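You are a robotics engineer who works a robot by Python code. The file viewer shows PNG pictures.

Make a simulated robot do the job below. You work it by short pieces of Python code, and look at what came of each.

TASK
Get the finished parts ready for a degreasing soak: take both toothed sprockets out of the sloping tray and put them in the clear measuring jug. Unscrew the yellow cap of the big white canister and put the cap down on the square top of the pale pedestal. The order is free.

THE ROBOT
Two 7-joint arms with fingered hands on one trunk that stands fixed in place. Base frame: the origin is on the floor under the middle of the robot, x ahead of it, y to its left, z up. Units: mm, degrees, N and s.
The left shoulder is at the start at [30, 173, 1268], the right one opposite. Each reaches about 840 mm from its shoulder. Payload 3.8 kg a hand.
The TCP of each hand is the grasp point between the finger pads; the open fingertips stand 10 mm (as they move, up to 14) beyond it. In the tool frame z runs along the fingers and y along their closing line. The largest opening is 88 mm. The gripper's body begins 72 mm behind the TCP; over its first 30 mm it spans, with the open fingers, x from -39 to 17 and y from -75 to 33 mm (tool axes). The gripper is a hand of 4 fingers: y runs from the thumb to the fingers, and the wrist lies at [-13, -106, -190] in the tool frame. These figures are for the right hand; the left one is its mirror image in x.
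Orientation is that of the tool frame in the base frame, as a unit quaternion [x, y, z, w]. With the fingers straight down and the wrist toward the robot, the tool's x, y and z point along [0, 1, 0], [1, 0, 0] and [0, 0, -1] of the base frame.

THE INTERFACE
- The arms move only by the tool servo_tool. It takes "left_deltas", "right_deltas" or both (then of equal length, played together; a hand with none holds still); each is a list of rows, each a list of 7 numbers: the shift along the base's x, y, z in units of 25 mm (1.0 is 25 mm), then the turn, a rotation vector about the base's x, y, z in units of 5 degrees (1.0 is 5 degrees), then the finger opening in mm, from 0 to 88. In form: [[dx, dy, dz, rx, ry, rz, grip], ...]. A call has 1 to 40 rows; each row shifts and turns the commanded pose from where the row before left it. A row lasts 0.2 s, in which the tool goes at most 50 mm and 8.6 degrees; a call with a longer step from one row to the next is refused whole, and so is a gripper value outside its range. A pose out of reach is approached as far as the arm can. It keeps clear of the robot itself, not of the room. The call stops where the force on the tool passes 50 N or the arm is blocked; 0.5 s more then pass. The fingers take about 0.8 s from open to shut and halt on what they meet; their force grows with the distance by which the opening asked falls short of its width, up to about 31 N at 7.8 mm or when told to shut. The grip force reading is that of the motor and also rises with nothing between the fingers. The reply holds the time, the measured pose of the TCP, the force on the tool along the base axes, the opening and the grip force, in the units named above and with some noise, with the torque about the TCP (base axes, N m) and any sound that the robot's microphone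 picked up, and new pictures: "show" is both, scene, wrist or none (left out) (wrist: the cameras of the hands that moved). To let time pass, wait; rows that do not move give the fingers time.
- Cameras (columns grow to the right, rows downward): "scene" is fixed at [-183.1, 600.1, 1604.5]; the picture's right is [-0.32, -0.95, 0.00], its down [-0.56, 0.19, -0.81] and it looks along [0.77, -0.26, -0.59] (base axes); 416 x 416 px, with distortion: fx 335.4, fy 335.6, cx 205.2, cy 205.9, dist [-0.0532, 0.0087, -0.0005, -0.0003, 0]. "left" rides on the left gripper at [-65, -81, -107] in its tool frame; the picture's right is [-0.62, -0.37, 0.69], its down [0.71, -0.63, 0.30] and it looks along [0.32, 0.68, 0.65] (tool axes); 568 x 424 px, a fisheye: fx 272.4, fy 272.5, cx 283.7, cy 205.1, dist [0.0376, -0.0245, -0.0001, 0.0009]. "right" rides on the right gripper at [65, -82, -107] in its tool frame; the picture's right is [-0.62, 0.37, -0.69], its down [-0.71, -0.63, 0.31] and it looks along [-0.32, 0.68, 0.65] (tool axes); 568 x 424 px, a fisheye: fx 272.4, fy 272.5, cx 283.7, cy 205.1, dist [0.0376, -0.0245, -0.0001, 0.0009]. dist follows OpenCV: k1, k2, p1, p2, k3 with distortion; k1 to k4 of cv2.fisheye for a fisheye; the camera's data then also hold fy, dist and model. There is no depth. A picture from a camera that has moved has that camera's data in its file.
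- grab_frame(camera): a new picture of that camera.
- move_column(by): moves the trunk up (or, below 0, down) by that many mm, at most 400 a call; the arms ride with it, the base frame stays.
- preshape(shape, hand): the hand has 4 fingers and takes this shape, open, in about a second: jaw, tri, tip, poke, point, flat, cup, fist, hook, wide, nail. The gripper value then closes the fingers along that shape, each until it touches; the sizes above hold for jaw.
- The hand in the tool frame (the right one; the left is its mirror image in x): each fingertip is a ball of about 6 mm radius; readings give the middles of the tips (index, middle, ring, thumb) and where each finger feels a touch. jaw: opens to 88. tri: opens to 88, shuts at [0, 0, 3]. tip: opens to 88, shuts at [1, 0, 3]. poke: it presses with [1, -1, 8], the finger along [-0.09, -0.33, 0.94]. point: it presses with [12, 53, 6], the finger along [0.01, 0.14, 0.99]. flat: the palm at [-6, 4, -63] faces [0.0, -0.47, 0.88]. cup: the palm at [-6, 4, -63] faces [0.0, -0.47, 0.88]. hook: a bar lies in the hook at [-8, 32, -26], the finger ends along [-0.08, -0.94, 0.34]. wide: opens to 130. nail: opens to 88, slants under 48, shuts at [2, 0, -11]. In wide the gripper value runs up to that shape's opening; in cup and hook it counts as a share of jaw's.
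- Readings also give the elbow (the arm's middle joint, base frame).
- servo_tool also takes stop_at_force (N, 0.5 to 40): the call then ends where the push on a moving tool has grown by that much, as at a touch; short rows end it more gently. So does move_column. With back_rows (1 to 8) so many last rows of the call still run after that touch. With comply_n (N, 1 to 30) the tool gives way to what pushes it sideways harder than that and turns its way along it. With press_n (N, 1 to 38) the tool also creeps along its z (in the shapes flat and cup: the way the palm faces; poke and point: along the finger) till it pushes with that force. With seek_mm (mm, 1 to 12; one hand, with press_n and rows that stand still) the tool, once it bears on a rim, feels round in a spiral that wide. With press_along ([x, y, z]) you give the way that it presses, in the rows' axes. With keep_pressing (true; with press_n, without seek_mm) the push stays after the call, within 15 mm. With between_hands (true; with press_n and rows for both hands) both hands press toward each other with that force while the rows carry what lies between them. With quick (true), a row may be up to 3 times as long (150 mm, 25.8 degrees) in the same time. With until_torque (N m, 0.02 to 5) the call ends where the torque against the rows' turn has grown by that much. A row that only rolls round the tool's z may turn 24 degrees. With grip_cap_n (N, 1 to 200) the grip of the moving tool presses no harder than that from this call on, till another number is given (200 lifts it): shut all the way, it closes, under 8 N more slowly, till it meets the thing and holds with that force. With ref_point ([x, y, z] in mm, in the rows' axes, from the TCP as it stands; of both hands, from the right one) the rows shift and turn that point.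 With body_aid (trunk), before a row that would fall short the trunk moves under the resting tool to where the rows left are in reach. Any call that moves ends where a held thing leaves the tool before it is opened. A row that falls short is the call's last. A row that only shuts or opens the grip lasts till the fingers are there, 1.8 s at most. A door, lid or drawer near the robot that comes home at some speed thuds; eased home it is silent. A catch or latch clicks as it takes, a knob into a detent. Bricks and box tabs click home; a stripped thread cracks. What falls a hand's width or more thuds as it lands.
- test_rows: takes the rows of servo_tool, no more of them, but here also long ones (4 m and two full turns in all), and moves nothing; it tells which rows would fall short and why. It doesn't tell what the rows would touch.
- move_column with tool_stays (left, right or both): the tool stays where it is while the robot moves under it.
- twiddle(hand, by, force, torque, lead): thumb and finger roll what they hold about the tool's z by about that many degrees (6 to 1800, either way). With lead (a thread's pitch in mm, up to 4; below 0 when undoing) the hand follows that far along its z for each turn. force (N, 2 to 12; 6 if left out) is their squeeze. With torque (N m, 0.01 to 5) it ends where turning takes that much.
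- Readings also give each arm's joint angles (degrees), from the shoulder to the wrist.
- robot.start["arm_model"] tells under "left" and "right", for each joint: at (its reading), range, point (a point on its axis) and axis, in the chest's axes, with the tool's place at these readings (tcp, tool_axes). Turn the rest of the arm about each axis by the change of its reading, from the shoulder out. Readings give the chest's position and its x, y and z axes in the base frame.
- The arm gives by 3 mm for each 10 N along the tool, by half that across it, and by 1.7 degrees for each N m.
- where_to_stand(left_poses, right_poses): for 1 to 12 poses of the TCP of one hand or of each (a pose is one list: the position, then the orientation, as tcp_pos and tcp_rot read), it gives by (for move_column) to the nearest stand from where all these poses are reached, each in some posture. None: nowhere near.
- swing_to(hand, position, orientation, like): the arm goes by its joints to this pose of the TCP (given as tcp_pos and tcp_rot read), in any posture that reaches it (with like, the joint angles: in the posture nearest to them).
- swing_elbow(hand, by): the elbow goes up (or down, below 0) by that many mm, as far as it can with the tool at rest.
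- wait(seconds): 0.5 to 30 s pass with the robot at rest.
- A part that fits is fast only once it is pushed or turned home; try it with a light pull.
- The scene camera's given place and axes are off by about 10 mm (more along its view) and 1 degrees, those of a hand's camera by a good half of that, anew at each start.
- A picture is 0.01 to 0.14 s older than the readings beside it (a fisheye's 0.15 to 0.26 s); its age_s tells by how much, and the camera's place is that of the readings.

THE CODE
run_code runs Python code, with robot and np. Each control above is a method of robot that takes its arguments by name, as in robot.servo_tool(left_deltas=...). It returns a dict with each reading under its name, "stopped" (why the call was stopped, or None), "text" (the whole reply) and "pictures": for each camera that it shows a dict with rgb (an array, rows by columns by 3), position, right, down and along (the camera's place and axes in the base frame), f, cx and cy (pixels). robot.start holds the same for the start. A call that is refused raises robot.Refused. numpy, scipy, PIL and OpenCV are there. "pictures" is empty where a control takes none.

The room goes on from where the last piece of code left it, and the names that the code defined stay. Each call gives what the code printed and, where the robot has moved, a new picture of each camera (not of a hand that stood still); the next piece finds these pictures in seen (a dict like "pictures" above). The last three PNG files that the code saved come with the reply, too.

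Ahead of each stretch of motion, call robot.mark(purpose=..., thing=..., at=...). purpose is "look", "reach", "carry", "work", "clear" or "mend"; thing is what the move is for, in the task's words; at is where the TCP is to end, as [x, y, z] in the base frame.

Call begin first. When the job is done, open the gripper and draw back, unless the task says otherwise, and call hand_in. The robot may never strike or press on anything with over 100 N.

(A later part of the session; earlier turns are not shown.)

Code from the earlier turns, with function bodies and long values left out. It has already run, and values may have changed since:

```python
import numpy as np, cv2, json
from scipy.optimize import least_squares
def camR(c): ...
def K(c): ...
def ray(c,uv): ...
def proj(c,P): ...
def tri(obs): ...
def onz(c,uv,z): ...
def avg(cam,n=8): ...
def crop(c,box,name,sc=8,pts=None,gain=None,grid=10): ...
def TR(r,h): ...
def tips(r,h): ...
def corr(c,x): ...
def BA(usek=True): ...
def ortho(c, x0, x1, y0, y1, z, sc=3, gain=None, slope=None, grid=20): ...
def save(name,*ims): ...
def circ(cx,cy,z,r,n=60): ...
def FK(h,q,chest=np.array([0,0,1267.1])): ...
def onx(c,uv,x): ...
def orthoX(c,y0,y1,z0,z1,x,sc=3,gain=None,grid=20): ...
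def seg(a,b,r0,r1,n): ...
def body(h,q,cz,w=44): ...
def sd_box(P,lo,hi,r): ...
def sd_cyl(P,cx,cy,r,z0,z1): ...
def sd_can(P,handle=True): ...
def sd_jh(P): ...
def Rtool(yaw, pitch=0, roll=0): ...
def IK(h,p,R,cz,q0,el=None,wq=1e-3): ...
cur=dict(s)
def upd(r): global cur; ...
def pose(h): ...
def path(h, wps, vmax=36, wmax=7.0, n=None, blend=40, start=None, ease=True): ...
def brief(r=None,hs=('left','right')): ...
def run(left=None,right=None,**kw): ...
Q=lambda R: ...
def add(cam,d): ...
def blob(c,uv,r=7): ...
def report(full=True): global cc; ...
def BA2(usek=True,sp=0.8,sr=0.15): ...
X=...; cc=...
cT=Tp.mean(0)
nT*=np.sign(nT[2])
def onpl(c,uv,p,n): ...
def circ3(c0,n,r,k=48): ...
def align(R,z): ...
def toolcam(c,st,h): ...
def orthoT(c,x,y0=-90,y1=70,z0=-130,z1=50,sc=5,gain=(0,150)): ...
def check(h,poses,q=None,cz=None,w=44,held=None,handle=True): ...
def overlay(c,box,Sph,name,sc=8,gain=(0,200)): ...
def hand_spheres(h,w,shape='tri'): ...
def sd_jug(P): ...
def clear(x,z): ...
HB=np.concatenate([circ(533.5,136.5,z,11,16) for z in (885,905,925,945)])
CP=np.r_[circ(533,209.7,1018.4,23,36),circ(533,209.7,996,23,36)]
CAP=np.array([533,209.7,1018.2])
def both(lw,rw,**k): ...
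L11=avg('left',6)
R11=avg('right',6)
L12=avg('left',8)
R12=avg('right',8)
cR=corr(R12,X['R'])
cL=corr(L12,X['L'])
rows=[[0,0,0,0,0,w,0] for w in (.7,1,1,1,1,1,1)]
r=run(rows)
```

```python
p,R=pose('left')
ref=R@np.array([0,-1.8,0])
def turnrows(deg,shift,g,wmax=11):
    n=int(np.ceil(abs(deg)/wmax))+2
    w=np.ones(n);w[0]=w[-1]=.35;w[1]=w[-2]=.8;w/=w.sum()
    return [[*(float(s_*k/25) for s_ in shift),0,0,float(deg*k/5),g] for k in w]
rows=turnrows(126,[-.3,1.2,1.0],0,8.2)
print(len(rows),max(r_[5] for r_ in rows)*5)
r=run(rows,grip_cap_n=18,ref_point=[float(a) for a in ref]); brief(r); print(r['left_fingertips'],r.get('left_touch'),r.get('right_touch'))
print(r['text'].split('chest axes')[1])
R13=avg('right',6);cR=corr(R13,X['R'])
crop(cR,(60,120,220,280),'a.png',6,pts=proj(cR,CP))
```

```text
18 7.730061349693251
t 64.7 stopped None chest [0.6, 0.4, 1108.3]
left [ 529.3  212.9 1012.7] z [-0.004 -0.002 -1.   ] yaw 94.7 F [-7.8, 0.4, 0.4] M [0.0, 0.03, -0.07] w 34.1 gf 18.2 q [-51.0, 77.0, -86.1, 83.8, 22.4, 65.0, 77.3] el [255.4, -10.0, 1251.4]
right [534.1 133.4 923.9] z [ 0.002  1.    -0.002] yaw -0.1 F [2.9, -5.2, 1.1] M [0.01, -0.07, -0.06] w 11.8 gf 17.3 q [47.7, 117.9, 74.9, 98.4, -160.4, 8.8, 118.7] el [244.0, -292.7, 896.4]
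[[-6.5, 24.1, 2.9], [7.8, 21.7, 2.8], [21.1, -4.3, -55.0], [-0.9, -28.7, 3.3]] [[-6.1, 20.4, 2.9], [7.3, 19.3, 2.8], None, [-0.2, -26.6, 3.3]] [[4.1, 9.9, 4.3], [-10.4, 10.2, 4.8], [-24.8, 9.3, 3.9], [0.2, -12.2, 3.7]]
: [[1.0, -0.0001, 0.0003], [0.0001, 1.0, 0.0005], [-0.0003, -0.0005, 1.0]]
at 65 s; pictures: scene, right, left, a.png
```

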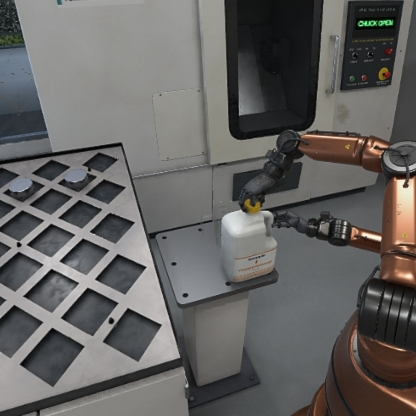

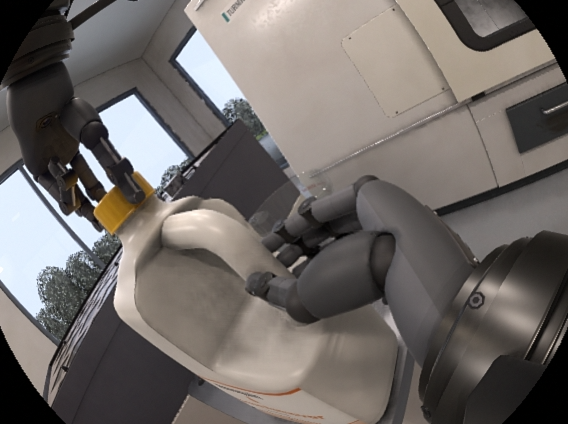

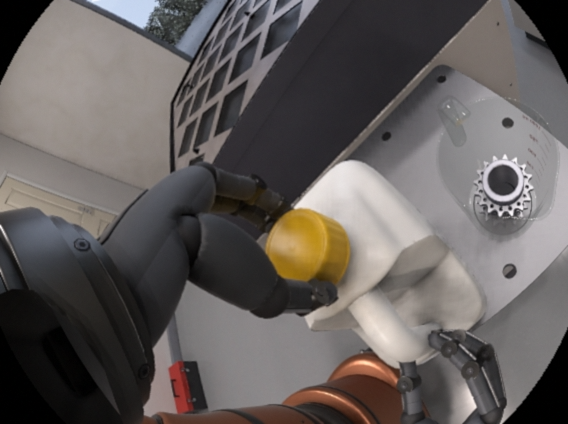

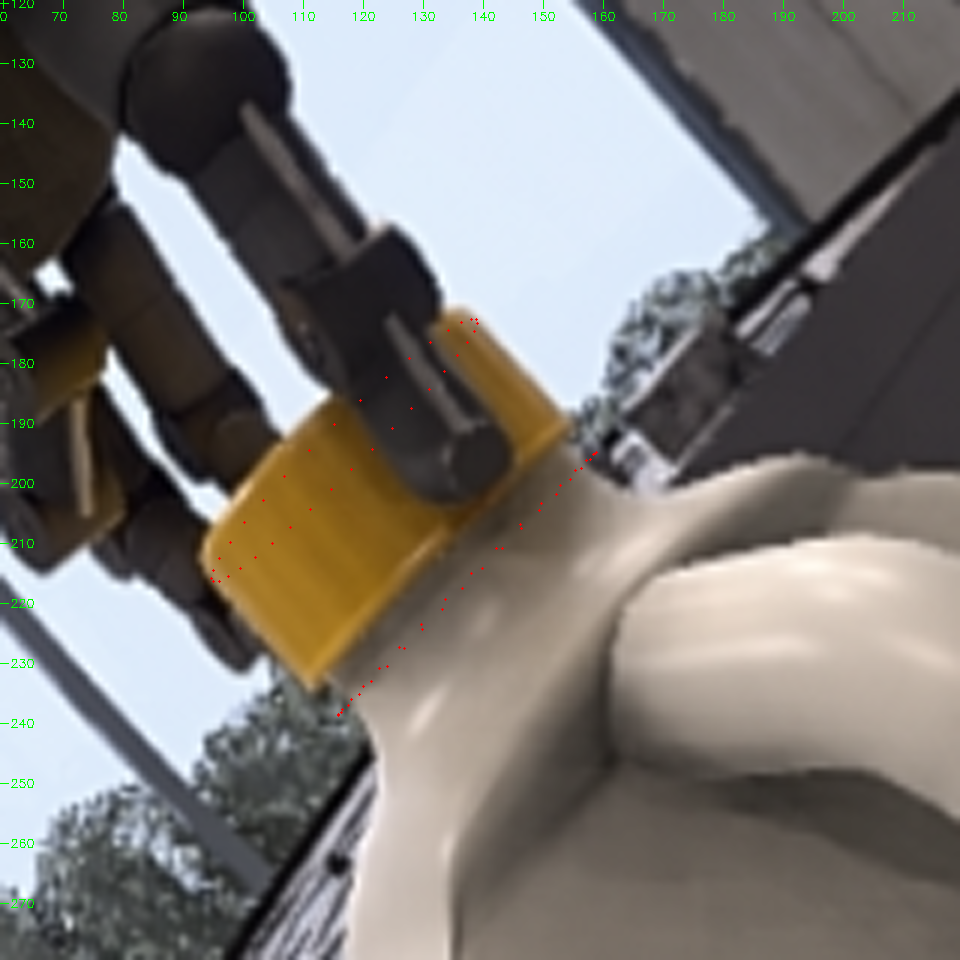

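```python
r=run([[0,0,0,0,0,0,62]]); brief(r)
L14=avg('left',4);cL=corr(L14,X['L'])
CP2=CP+[0,0,2]
crop(cL,(240,170,400,340),'a.png',7,pts=proj(cL,np.r_[CP2,tips(cur,'left')]))
def capfit(c,box=(240,180,380,310),h=21.5):
    # fit the cap's position to the yellow outline
    a=c['rgb'].astype(float); y=(a[...,0]-a[...,2])/(a[...,0]+10)
    def score(x):
        pts_=np.r_[circ(x[0],x[1],x[2]-.7,22.8,72),circ(x[0],x[1],x[2]-h,22.8,72)]
        uv=proj(c,pts_).astype(np.float32); hull=cv2.convexHull(uv).reshape(-1,2); return hull
    m=(y>.42).astype(np.uint8); cs,_=cv2.findContours(cv2.resize(y,None,fx=4,fy=4,interpolation=cv2.INTER_LINEAR).__gt__(.42).astype(np.uint8),cv2.RETR_EXTERNAL,cv2.CHAIN_APPROX_NONE)
    ct_=(max(cs,key=cv2.contourArea).reshape(-1,2)[::4]+.5)/4-.5
    return ct_,score
def fitcap(cs,x0,fixz=False):
    D=[capfit(c) for c in cs]
    def f(x):
        r_=[]
        for ct_,sc_ in D:
            hull=sc_(x); r_+=[cv2.pointPolygonTest(hull,(float(u),float(v)),True) for u,v in ct_]
        return np.r_[r_,(x[2]-x0[2])*(50 if fixz else 1)]
    o=least_squares(f,x0,loss='cauchy',f_scale=.6,diff_step=1e-4); return o.x.round(1)
print('before',fitcap([corr(L11,X['L'])],CAP,True),fitcap([corr(L11,X['L']),corr(R11,X['R'])],CAP))
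R14=avg('right',4)
print('now',fitcap([cL],CAP+[0,0,2],True),fitcap([cL,corr(R14,X['R'])],CAP+[0,0,2]))
```

```text
t 67.0 stopped None chest [0.1, -0.2, 1108.3]
left [ 530.6  213.7 1011.2] z [-0.002 -0.002 -1.   ] yaw 94.6 F [0.6, -1.0, 0.8] M [0.01, 0.01, -0.02] w 61.0 gf 0.0 q [-51.0, 76.9, -86.1, 83.8, 22.4, 64.9, 77.2] el [253.8, -11.0, 1250.9]
right [534.8 131.3 924.3] z [ 0.     1.    -0.002] yaw 0.0 F [-0.5, -6.0, -0.3] M [0.01, 0.02, 0.03] w 12.5 gf 18.2 q [47.7, 117.7, 74.7, 98.5, -160.2, 8.7, 118.9] el [243.3, -293.7, 897.9]
before [ 411.   262.  1018.2] [ 534.5  213.5 1020. ]
now [ 529.   212.4 1020.2] [ 529.5  211.8 1021.4]
at 67 s; pictures: scene, left, a.png
```

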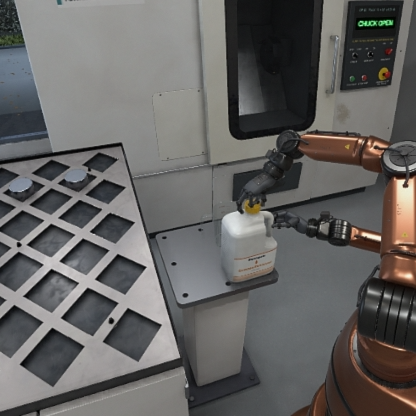

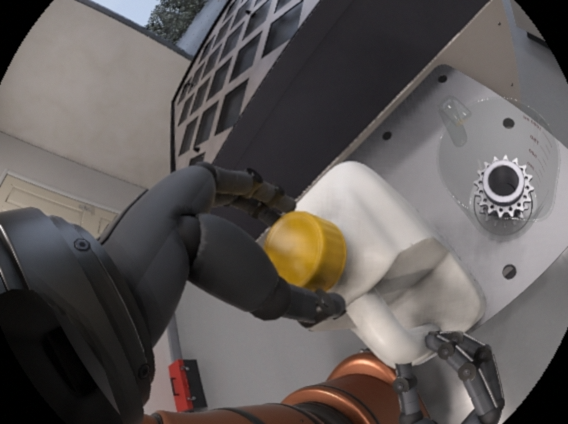

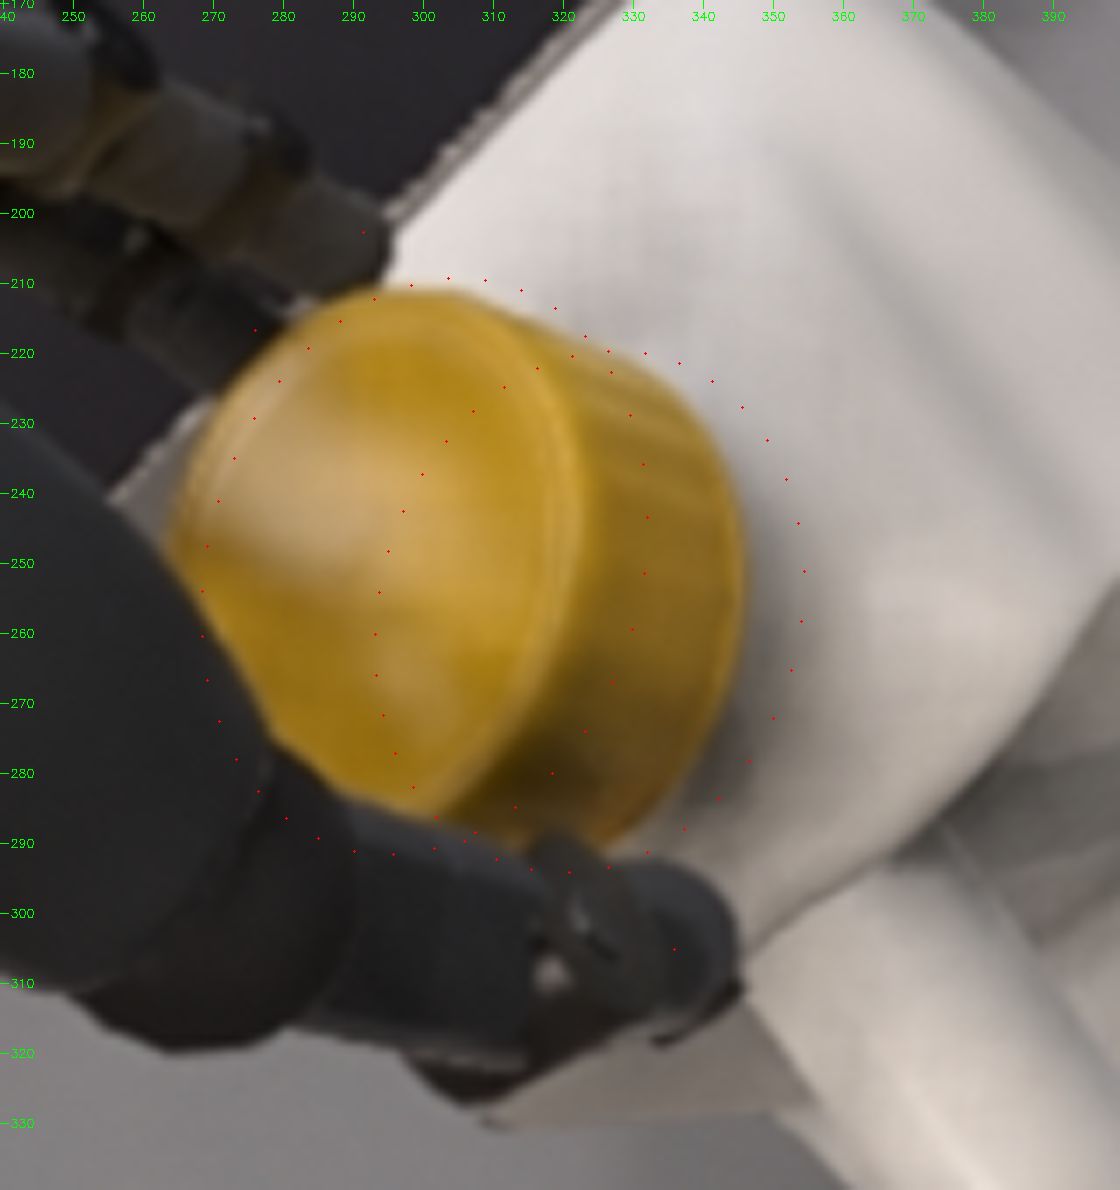

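```python
ws=np.r_[3.5,8,np.full(14,11.9),8,4]
ws*=190/ws.sum()
rows=[[0,0,0,0,0,float(-w/5),62] for w in ws]
for i in (0,1): rows[i][0:3]=[0,-1/25,0]
for i in (-1,-2): rows[i][6]=58
print(robot.test_rows(left_deltas=rows)['text'][:40])
r=run(rows); brief(r); print(r.get('left_touch'))
L15=avg('left',4);cL=corr(L15,X['L']);R15=avg('right',4)
print(fitcap([corr(R15,X['R'])],CAP+[0,0,2],True))
crop(cL,(240,170,400,340),'a.png',7,pts=proj(cL,np.r_[CP2,tips(cur,'left')]))
```

```text
every row is in reach
left fingertips at
t 70.9 stopped None chest [0.0, -0.1, 1108.3]
left [ 531.8  212.1 1011.8] z [ 0.002  0.004 -1.   ] yaw -95.5 F [0.1, -0.9, 0.8] M [0.01, -0.03, -0.02] w 57.5 gf 0.1 q [28.0, 45.9, 31.4, 69.2, -5.8, 74.0, -97.3] el [263.7, 337.8, 1261.9]
right [533.3 131.6 925.2] z [ 0.     1.    -0.004] yaw 0.0 F [0.4, -5.4, 1.2] M [0.03, -0.05, 0.06] w 13.0 gf 18.1 q [47.7, 117.7, 74.7, 98.5, -160.2, 8.6, 118.8] el [244.2, -293.4, 895.6]
None
[ 529.   202.  1020.2]
at 71 s; pictures: scene, left, a.png
```

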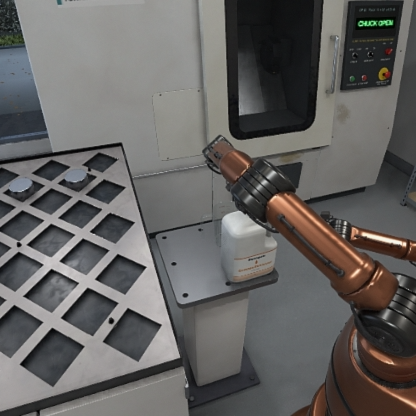

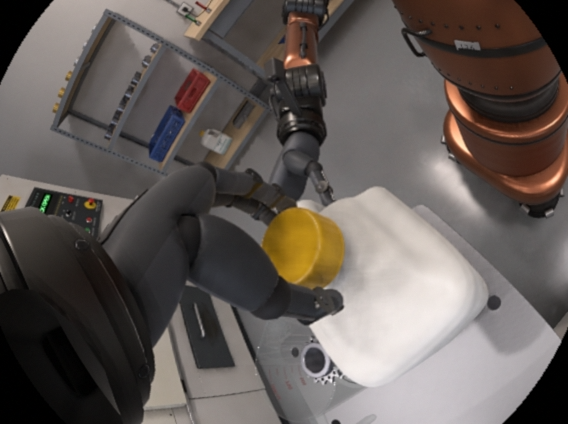

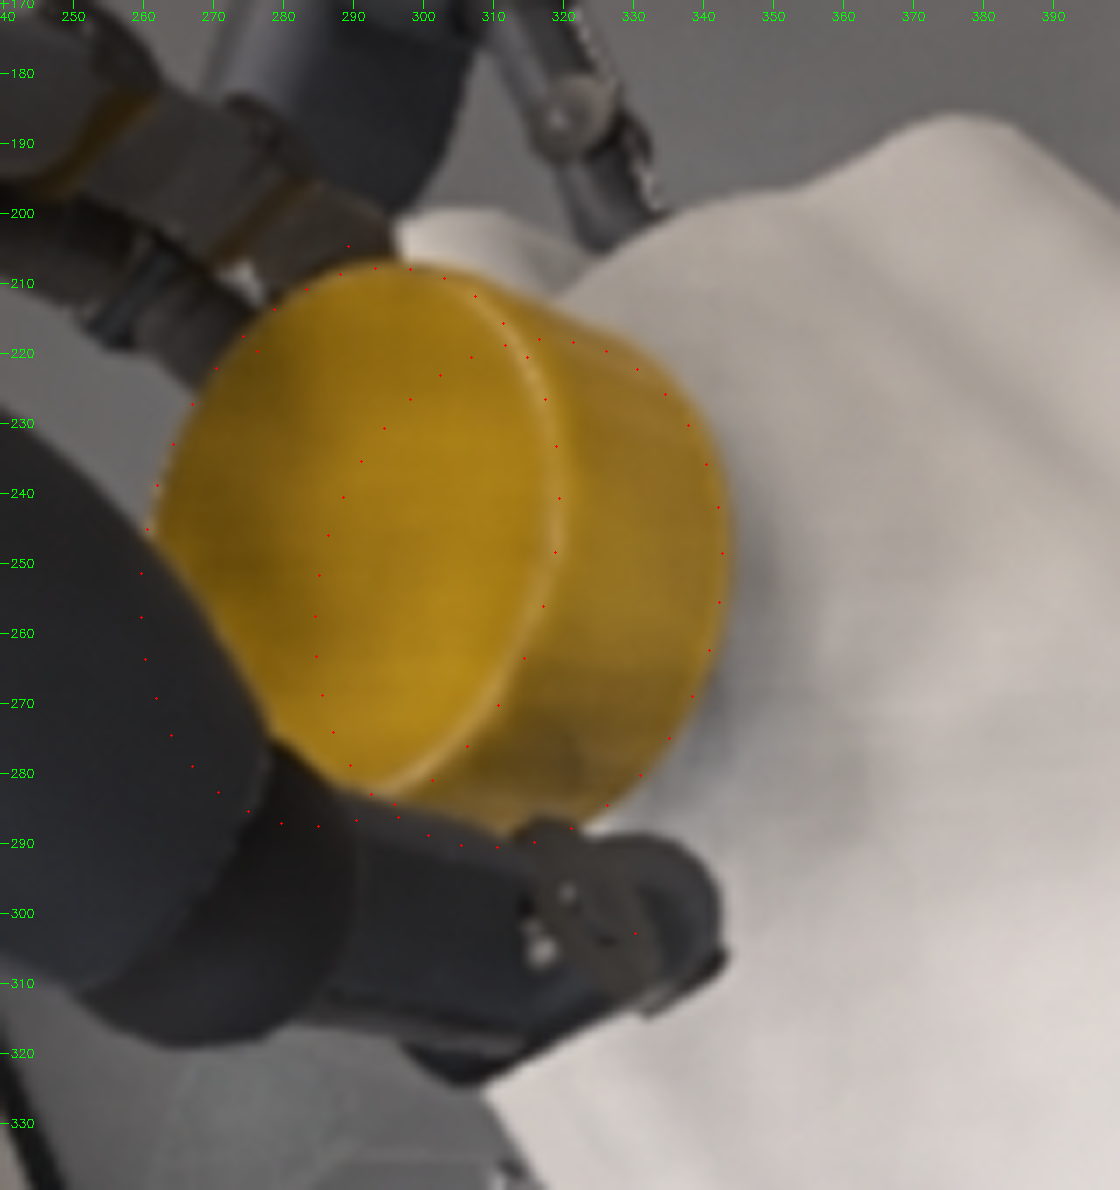

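```python
r=run([[-.7/25,-1.2/25,.5/25,0,0,0,48],[0,0,0,0,0,0,20]],grip_cap_n=18); brief(r,('left',)); print(r['left_fingertips'],r.get('left_touch'))
rows=turnrows(130,[0,0,0],20,9.5)
r=run(rows,press_n=3,press_along=[0,0,1]); brief(r); print(r['left_fingertips'],r.get('left_touch'))
print(r['text'].split('chest axes')[1])
R16=avg('right',6);cR=corr(R16,X['R'])
crop(cR,(40,100,220,280),'a.png',6,pts=proj(cR,CP))
```

```text
t 72.4 stopped None chest [0.0, 0.1, 1108.3]
left [ 531.5  210.  1012.2] z [ 0.     0.002 -1.   ] yaw -95.3 F [-0.9, 0.3, -0.2] M [0.02, -0.01, 0.01] w 36.9 gf 18.2 q [28.0, 45.6, 31.4, 69.7, -5.7, 73.7, -97.0] el [260.0, 337.6, 1266.4]
[[-8.3, 24.7, 3.1], [8.1, 23.8, 3.3], [20.8, -4.6, -49.9], [0.0, -28.1, 3.2]] [[-7.4, 22.2, 2.9], [7.0, 20.9, 3.2], None, [0.5, -23.9, 3.1]]
t 76.1 stopped None chest [-0.1, 0.3, 1108.3]
left [ 531.7  210.5 1018.3] z [-0.001 -0.002 -1.   ] yaw 34.8 F [-0.8, 4.9, -2.2] M [0.04, -0.01, -0.04] w 36.5 gf 17.8 q [-54.3, 46.2, -67.7, 108.7, 2.6, 16.7, 34.6] el [199.1, 80.9, 1368.4]
right [533.7 131.6 924.8] z [ 0.     1.    -0.004] yaw 0.0 F [1.0, -6.5, -0.4] M [-0.03, 0.02, 0.04] w 14.2 gf 6.5 q [47.7, 117.6, 74.7, 98.5, -160.2, 8.7, 118.8] el [241.3, -293.1, 898.2]
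[[-7.5, 24.9, 2.8], [8.1, 23.8, 3.3], [21.0, -4.2, -55.1], [-0.2, -27.3, 2.0]] [[-6.3, 21.6, 2.2], [6.0, 21.0, 3.6], None, [-0.5, -23.8, 1.2]]
: [[1.0, -0.0001, -0.0002], [0.0001, 1.0, 0.0001], [0.0002, -0.0001, 1.0]]
at 76 s; pictures: scene, left, a.png
```

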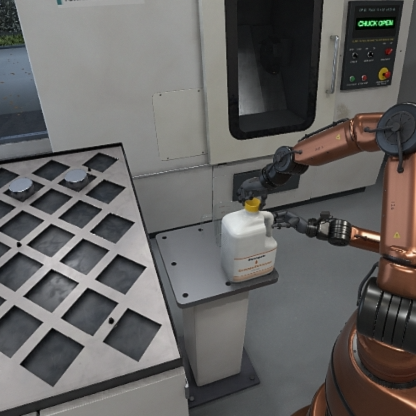

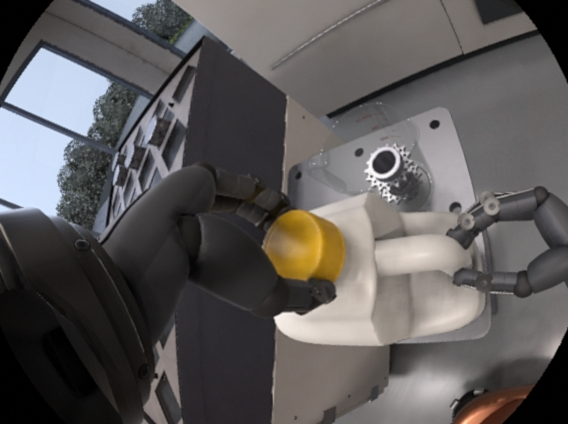

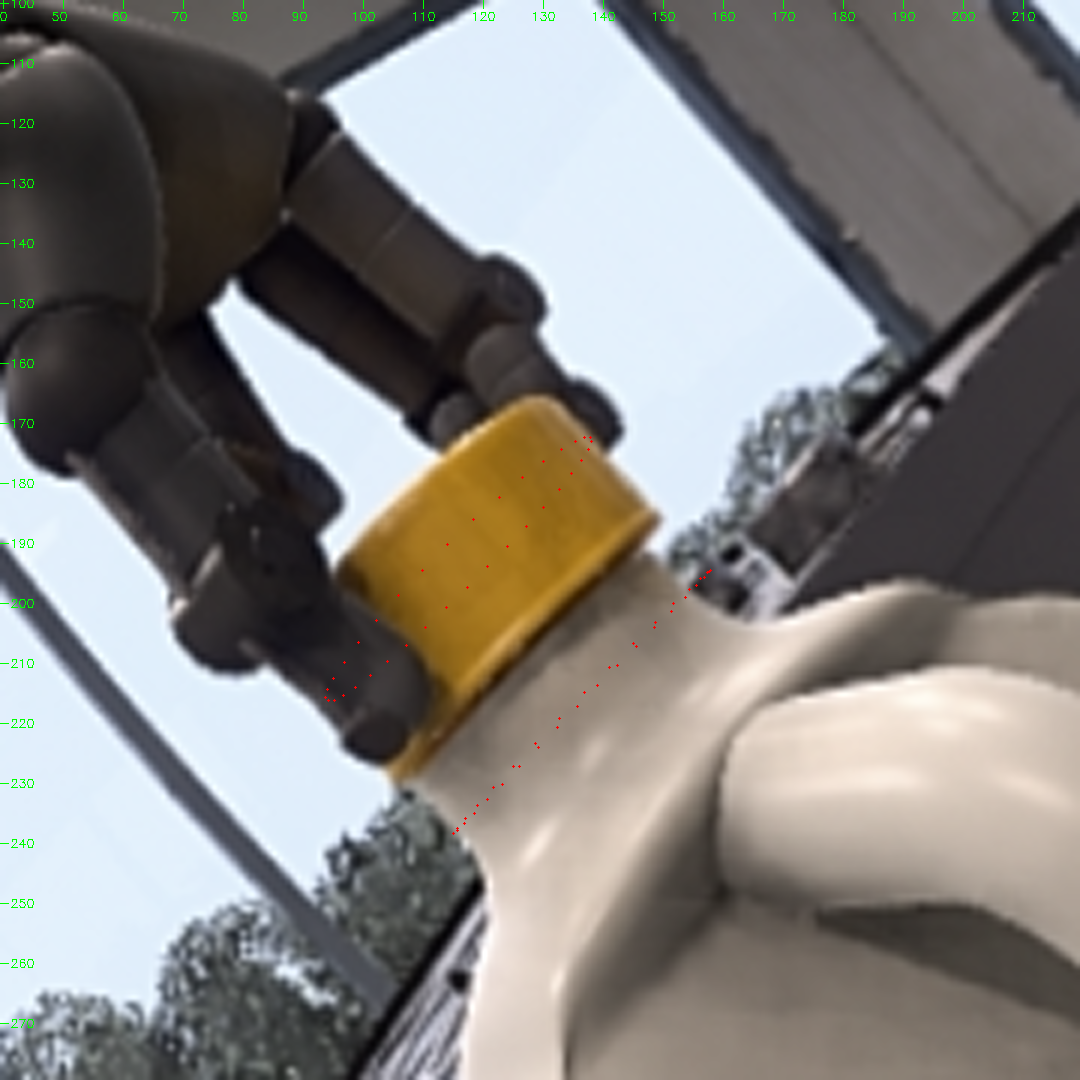

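```python
rows=[[0,1.3/25,1/25,0,0,0,20]]+[[0,0,4/25,0,0,0,20]]*6
r=run(rows,stop_at_force=5); brief(r); print(r['left_fingertips'],r.get('left_touch'))
R17=avg('right',4);cR=corr(R17,X['R'])
crop(cR,(10,60,220,280),'a.png',5,pts=proj(cR,CP))
```

```text
t 77.8 stopped None chest [0.0, -0.2, 1108.3]
left [ 532.8  210.8 1043.3] z [-0.005  0.003 -1.   ] yaw 34.6 F [-0.7, 0.3, -0.4] M [0.0, -0.01, -0.03] w 38.2 gf 12.9 q [-56.5, 44.4, -69.9, 106.7, 1.6, 21.0, 34.0] el [186.5, 84.9, 1378.6]
right [533.7 131.5 924.8] z [ 0.002  1.    -0.002] yaw -0.1 F [2.4, -5.6, -0.5] M [-0.04, 0.02, -0.01] w 14.1 gf 6.6 q [47.7, 117.7, 74.7, 98.4, -160.2, 8.7, 118.8] el [245.9, -291.2, 895.1]
[[-7.0, 25.6, 4.2], [8.1, 23.8, 3.3], [21.0, -4.2, -55.1], [-1.1, -28.2, 3.1]] [[-6.8, 21.4, 4.4], [5.6, 21.3, 2.5], None, [-0.7, -24.0, 3.0]]
at 78 s; pictures: scene, left, a.png
```

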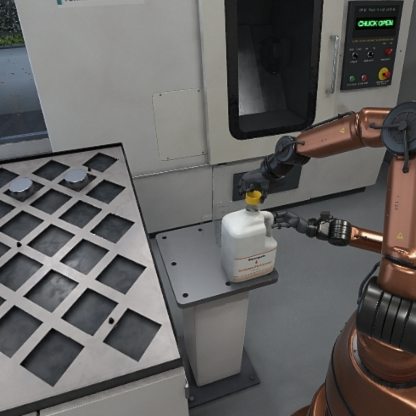

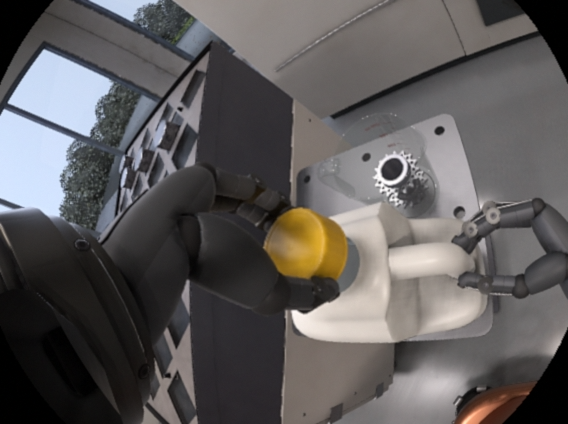

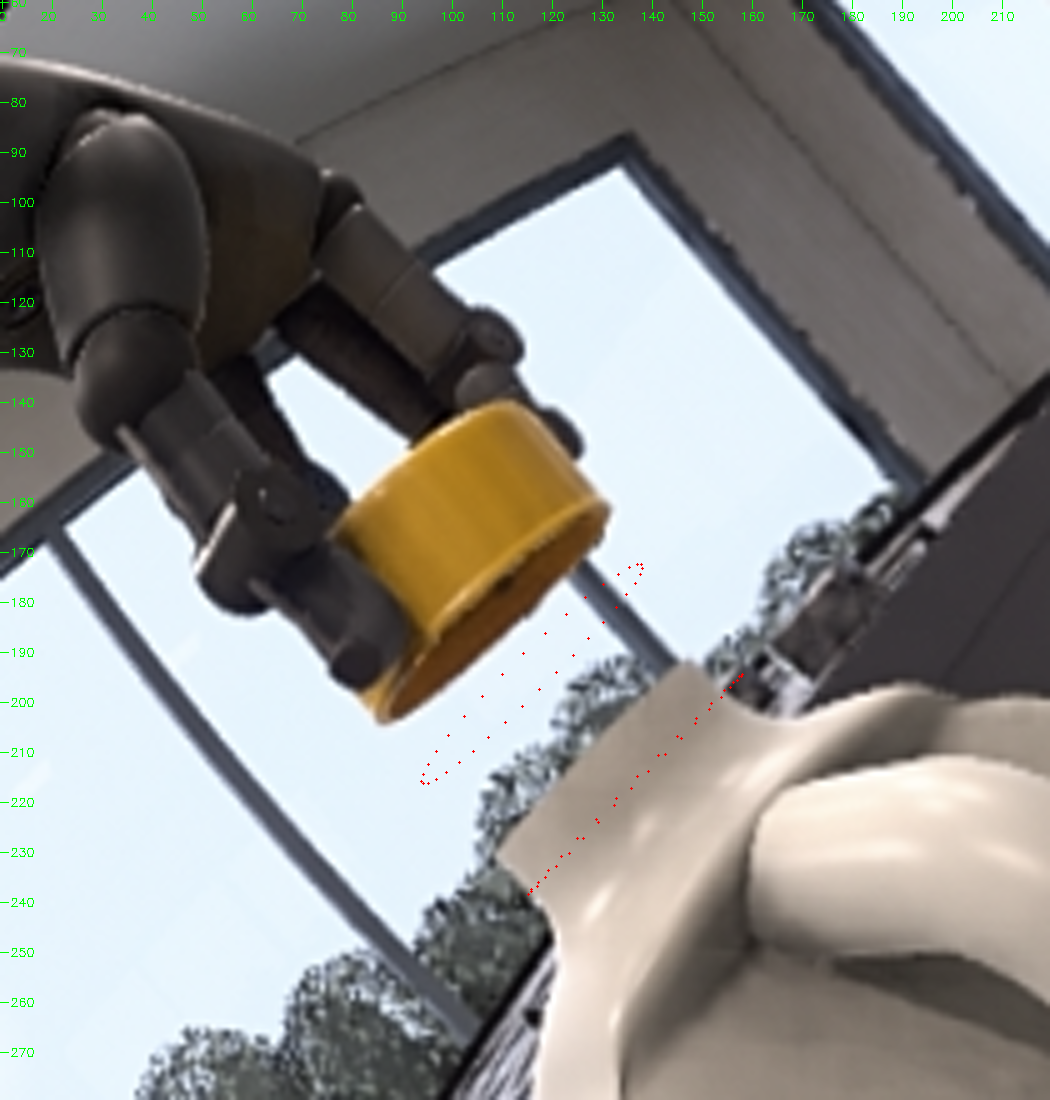

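```python
c2=cc['L2']
for uv in ((489,180),(503,180),(480,320),(494,260)):
    print(uv,onpl(c2,uv,cT+nT*10,nT).round(),onz(c2,uv,860).round())
def sd_tray(P): return np.maximum(505-P[:,1],(P[:,2]-(945+.12*(P[:,0]-470)))*.99)
CAPD=np.array([590,386,747+13.]);RP=Rtool(-14)
lw=[([556,320,1050],Rtool(8),20),([585,384,1025],RP,20),(CAPD+[0,0,22],RP,20)]
a=path('left',lw,vmax=32,blend=45); PL=path.poses
b=[[0,0,0,0,0,0,g] for g in (30,45,56,56)]+path('right',[([533,10,928],None,56)],n=10,start=(*pose('right'),56))
b+=[[0,0,0,0,0,0,56]]*(len(a)-len(b))
print(len(a),robot.test_rows(left_deltas=a+[[0,0,-1,0,0,0,20]],right_deltas=b+[b[-1]])['text'][:200])
q=np.array(cur['left_joint angles'])
for p_,R_ in PL+[(CAPD,RP)]:
    q,e=IK('left',p_,R_,1108,q); H,F,_,_,Pj=body('left',q,1108,56); A_=np.r_[H,F]
    print(p_.round(),round(e,1),[int((f_(A_[:,:3])-A_[:,3]).min()) for f_ in (sd_can,sd_tray,sd_jh)],Pj[3].round())
```

```text
(489, 180) [514. 535. 941.] [559. 542. 860.]
(503, 180) [514. 523. 941.] [559. 525. 860.]
(480, 320) [403. 530. 927.] [406. 533. 860.]
(494, 260) [449. 527. 933.] [467. 530. 860.]
20 every row is in reach
left fingertips at the last pose, as now bent (base frame): [[613.0, 373.0, 752.0], [614.0, 388.0, 753.0], [590.0, 407.0, 811.0], [562.0, 392.0, 753.0]]
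right fingertips at the l
[ 534.  215. 1044.] 0.0 [16, 246, 191] [ 189.   88. 1378.]
[ 536.  225. 1044.] 0.0 [16, 235, 188] [ 190.  105. 1382.]
[ 539.  241. 1045.] 0.0 [17, 219, 184] [ 191.  132. 1386.]
[ 544.  265. 1047.] 0.0 [28, 197, 179] [ 192.  171. 1389.]
[ 550.  290. 1048.] 0.0 [50, 172, 177] [ 192.  213. 1386.]
[ 556.  314. 1047.] 0.0 [73, 150, 173] [ 193.  248. 1378.]
[ 563.  335. 1043.] 0.0 [81, 138, 167] [ 197.  277. 1366.]
[ 571.  354. 1037.] 0.0 [86, 121, 160] [ 204.  300. 1351.]
[ 578.  369. 1026.] 0.0 [89, 108, 150] [ 213.  317. 1334.]
[ 583.  379. 1009.] 0.0 [87, 98, 136] [ 221.  330. 1318.]
[586. 384. 985.] 0.0 [82, 87, 118] [ 229.  338. 1304.]
[586. 385. 957.] 0.0 [78, 78, 97] [ 235.  345. 1291.]
[587. 385. 928.] 0.0 [76, 71, 80] [ 242.  352. 1276.]
[588. 385. 899.] 0.0 [54, 52, 67] [ 249.  360. 1258.]
[588. 385. 871.] 0.0 [36, 49, 57] [ 255.  366. 1239.]
[589. 386. 842.] 0.0 [26, 33, 55] [ 261.  373. 1219.]
[589. 386. 816.] 0.0 [26, 31, 55] [ 265.  377. 1199.]
[590. 386. 798.] 0.0 [26, 31, 54] [ 268.  380. 1184.]
[590. 386. 786.] 0.0 [26, 31, 54] [ 270.  381. 1174.]
[590. 386. 782.] 0.0 [26, 31, 54] [ 270.  382. 1171.]
[590. 386. 760.] 0.0 [26, 31, 55] [ 273.  384. 1152.]
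at 78 s; pictures: scene
```

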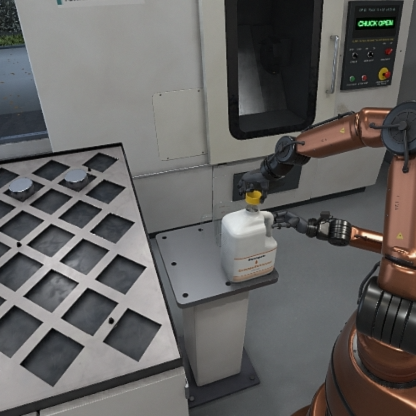

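```python
CAPD=np.array([590,391,747+13.])
robot.mark(purpose='carry',thing='yellow cap onto the pedestal top (right hand lets go of the handle)',at=[float(a_) for a_ in CAPD])
lw=[([556,322,1050],Rtool(8),20),([585,389,1025],RP,20),(CAPD+[0,0,20],RP,20)]
a=path('left',lw,vmax=30,blend=45)
b=[[0,0,0,0,0,0,g] for g in (30,45,56,56,56)]+path('right',[([530,0,930],None,60)],n=11,start=(*pose('right'),56))
b+=[[0,0,0,0,0,0,60]]*(len(a)-len(b))
r=run(a,b); brief(r); print(r['left_fingertips'],r.get('left_touch'))
L18=avg('left',4);cL=corr(L18,X['L']);p,R=pose('left')
crop(cL,(240,170,420,340),'a.png',6,pts=proj(cL,np.r_[circ(p[0],p[1],p[2]+9,23,36),circ(p[0],p[1],p[2]-13,23,36)]))
```

```text
t 83.0 stopped None chest [0.2, 0.5, 1108.9]
left [589.2 390.7 780.3] z [ 0.  0. -1.] yaw -13.8 F [0.4, -0.6, -0.1] M [-0.01, -0.05, -0.01] w 38.4 gf 12.8 q [38.8, 60.6, 12.0, 71.9, 12.7, 13.8, -67.8] el [266.4, 389.2, 1166.9]
right [531.2   5.4 930.4] z [-0.002  1.    -0.002] yaw 0.1 F [0.0, -0.3, -0.7] M [0.01, 0.01, 0.02] w 57.4 gf 0.0 q [60.3, 98.3, 66.2, 104.0, -138.0, -5.7, 109.7] el [215.2, -393.7, 964.6]
[[-7.0, 25.8, 2.2], [7.4, 24.0, 2.4], [21.0, -4.2, -55.1], [0.1, -27.9, 3.2]] [[-7.0, 22.1, 2.6], [6.5, 21.1, 2.8], None, [0.0, -23.5, 2.8]]
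at 83 s; pictures: scene, right, left, a.png
```

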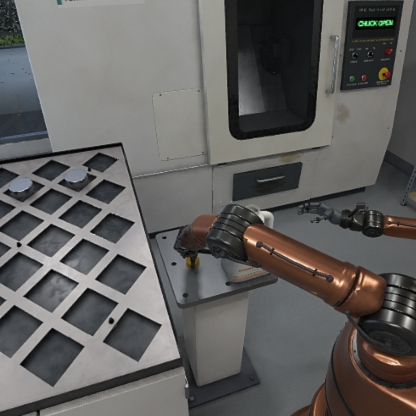

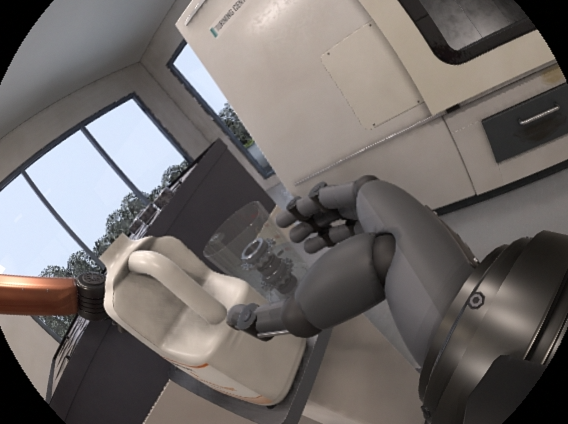

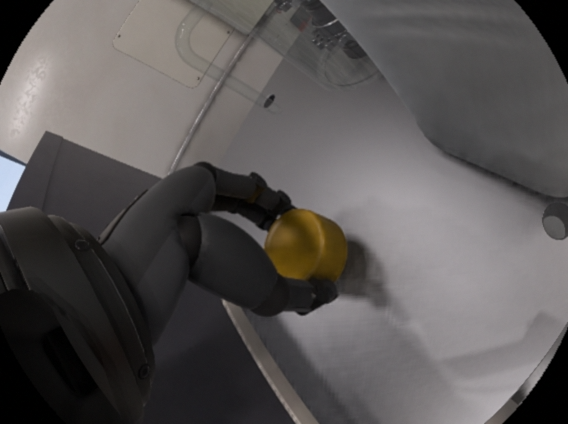

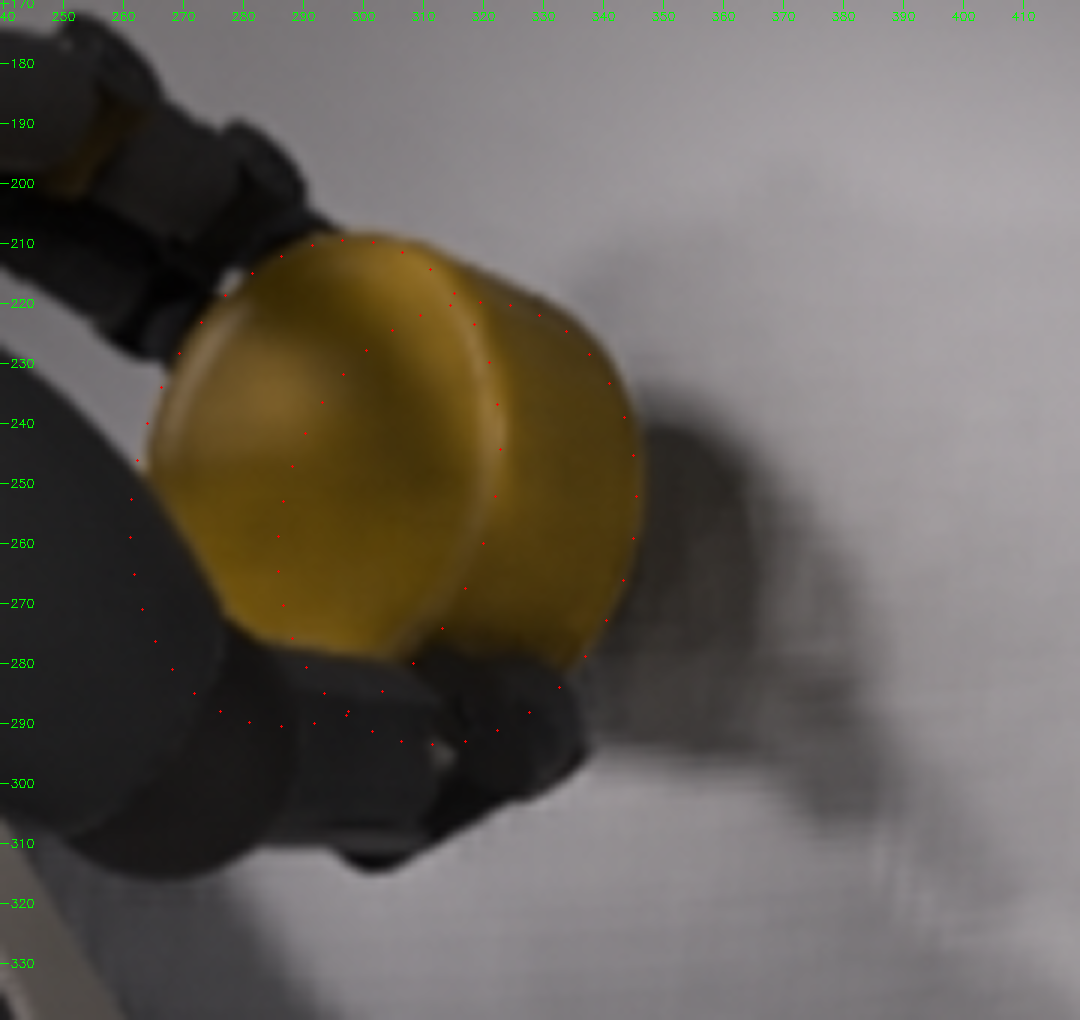

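```python
r=run([[0,0,-4.5/25,0,0,0,20]]*6,stop_at_force=2.5); brief(r,('left',)); print(r['left_fingertips'],r.get('left_touch'))
```

```text
t 84.8 stopped stopped in row 6 (left hand): the force on the tool changed by as much as was asked; the commanded pose now lies on the row's line, as far along as the tool got chest [0.0, 0.5, 1108.8]
left [588.7 391.2 759.8] z [ 0.  0. -1.] yaw -13.8 F [-0.7, 1.5, 0.5] M [0.0, 0.02, 0.03] w 38.0 gf 15.0 q [39.9, 63.4, 13.0, 70.2, 12.1, 13.0, -68.9] el [267.4, 390.2, 1148.6]
[[-7.2, 25.5, 2.9], [7.4, 24.0, 2.4], [21.0, -4.2, -55.1], [0.1, -27.9, 3.2]] [[-8.4, 22.1, 2.7], [6.2, 20.6, 3.0], None, [-0.8, -23.8, 3.1]]
at 85 s; pictures: scene, left
```

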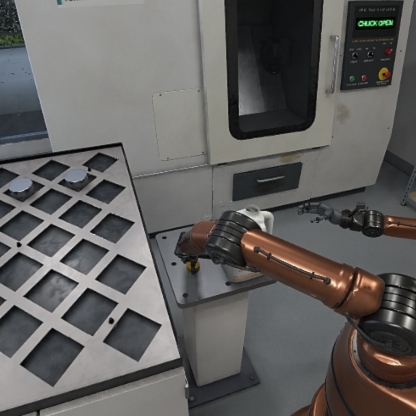

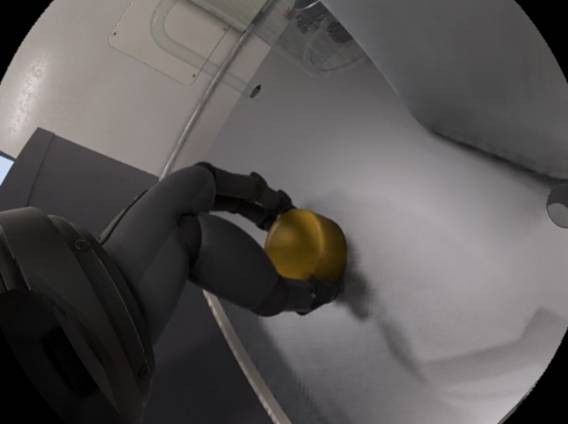

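```python
robot.mark(purpose='clear',thing='yellow cap, now on the pedestal top',at=[520,395,1080])
r=run([[0,0,0,0,0,0,64]]); brief(r,('left',)); print(r.get('left_touch'))
a=path('left',[([588,391,860],RP,72),([575,393,1000],RP,88),([520,395,1080],RP,88)],vmax=34,blend=40)
b=[[0,0,0,0,0,0,float(g)] for g in np.linspace(62,88,len(a))]
r=run(a,b); brief(r)
S19=avg('scene',4);L19=avg('left',4);R19=avg('right',4)
cL=corr(L19,X['L']);cR=corr(R19,X['R']);cS=corr(S19,X['S'])
save('a.png',ortho(cL,430,830,100,500,747,2.5))
crop(cS,(0,120,300,330),'b.png',4)
crop(cR,(60,170,330,424),'c.png',4,pts=proj(cR,np.r_[HB,circ(682,223,891,59)]))
```

```text
t 86.0 stopped None chest [0.2, 0.6, 1108.9]
left [588.7 391.2 759.5] z [ 0.  0. -1.] yaw -13.8 F [-0.1, 0.3, -0.2] M [0.01, -0.01, 0.03] w 65.6 gf 0.2 q [39.9, 63.4, 13.0, 70.3, 12.1, 12.9, -68.9] el [267.5, 390.8, 1148.2]
None
t 89.1 stopped None chest [0.1, 0.5, 1108.9]
left [ 523.2  395.5 1079.2] z [ 0.003 -0.    -1.   ] yaw -13.8 F [0.5, -0.6, 0.6] M [0.0, -0.01, 0.02] w 86.2 gf 0.0 q [28.8, 19.4, 4.0, 87.5, 9.9, 37.2, -51.8] el [153.6, 335.3, 1361.7]
right [531.1   5.4 930.5] z [-0.002  1.    -0.002] yaw 0.1 F [-1.0, 0.2, 0.2] M [0.0, 0.03, 0.04] w 80.7 gf 0.2 q [60.2, 98.3, 66.2, 104.0, -138.0, -5.7, 109.7] el [217.4, -396.2, 962.2]
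at 95 s; pictures: scene, right, left, a.png, b.png, c.png
```

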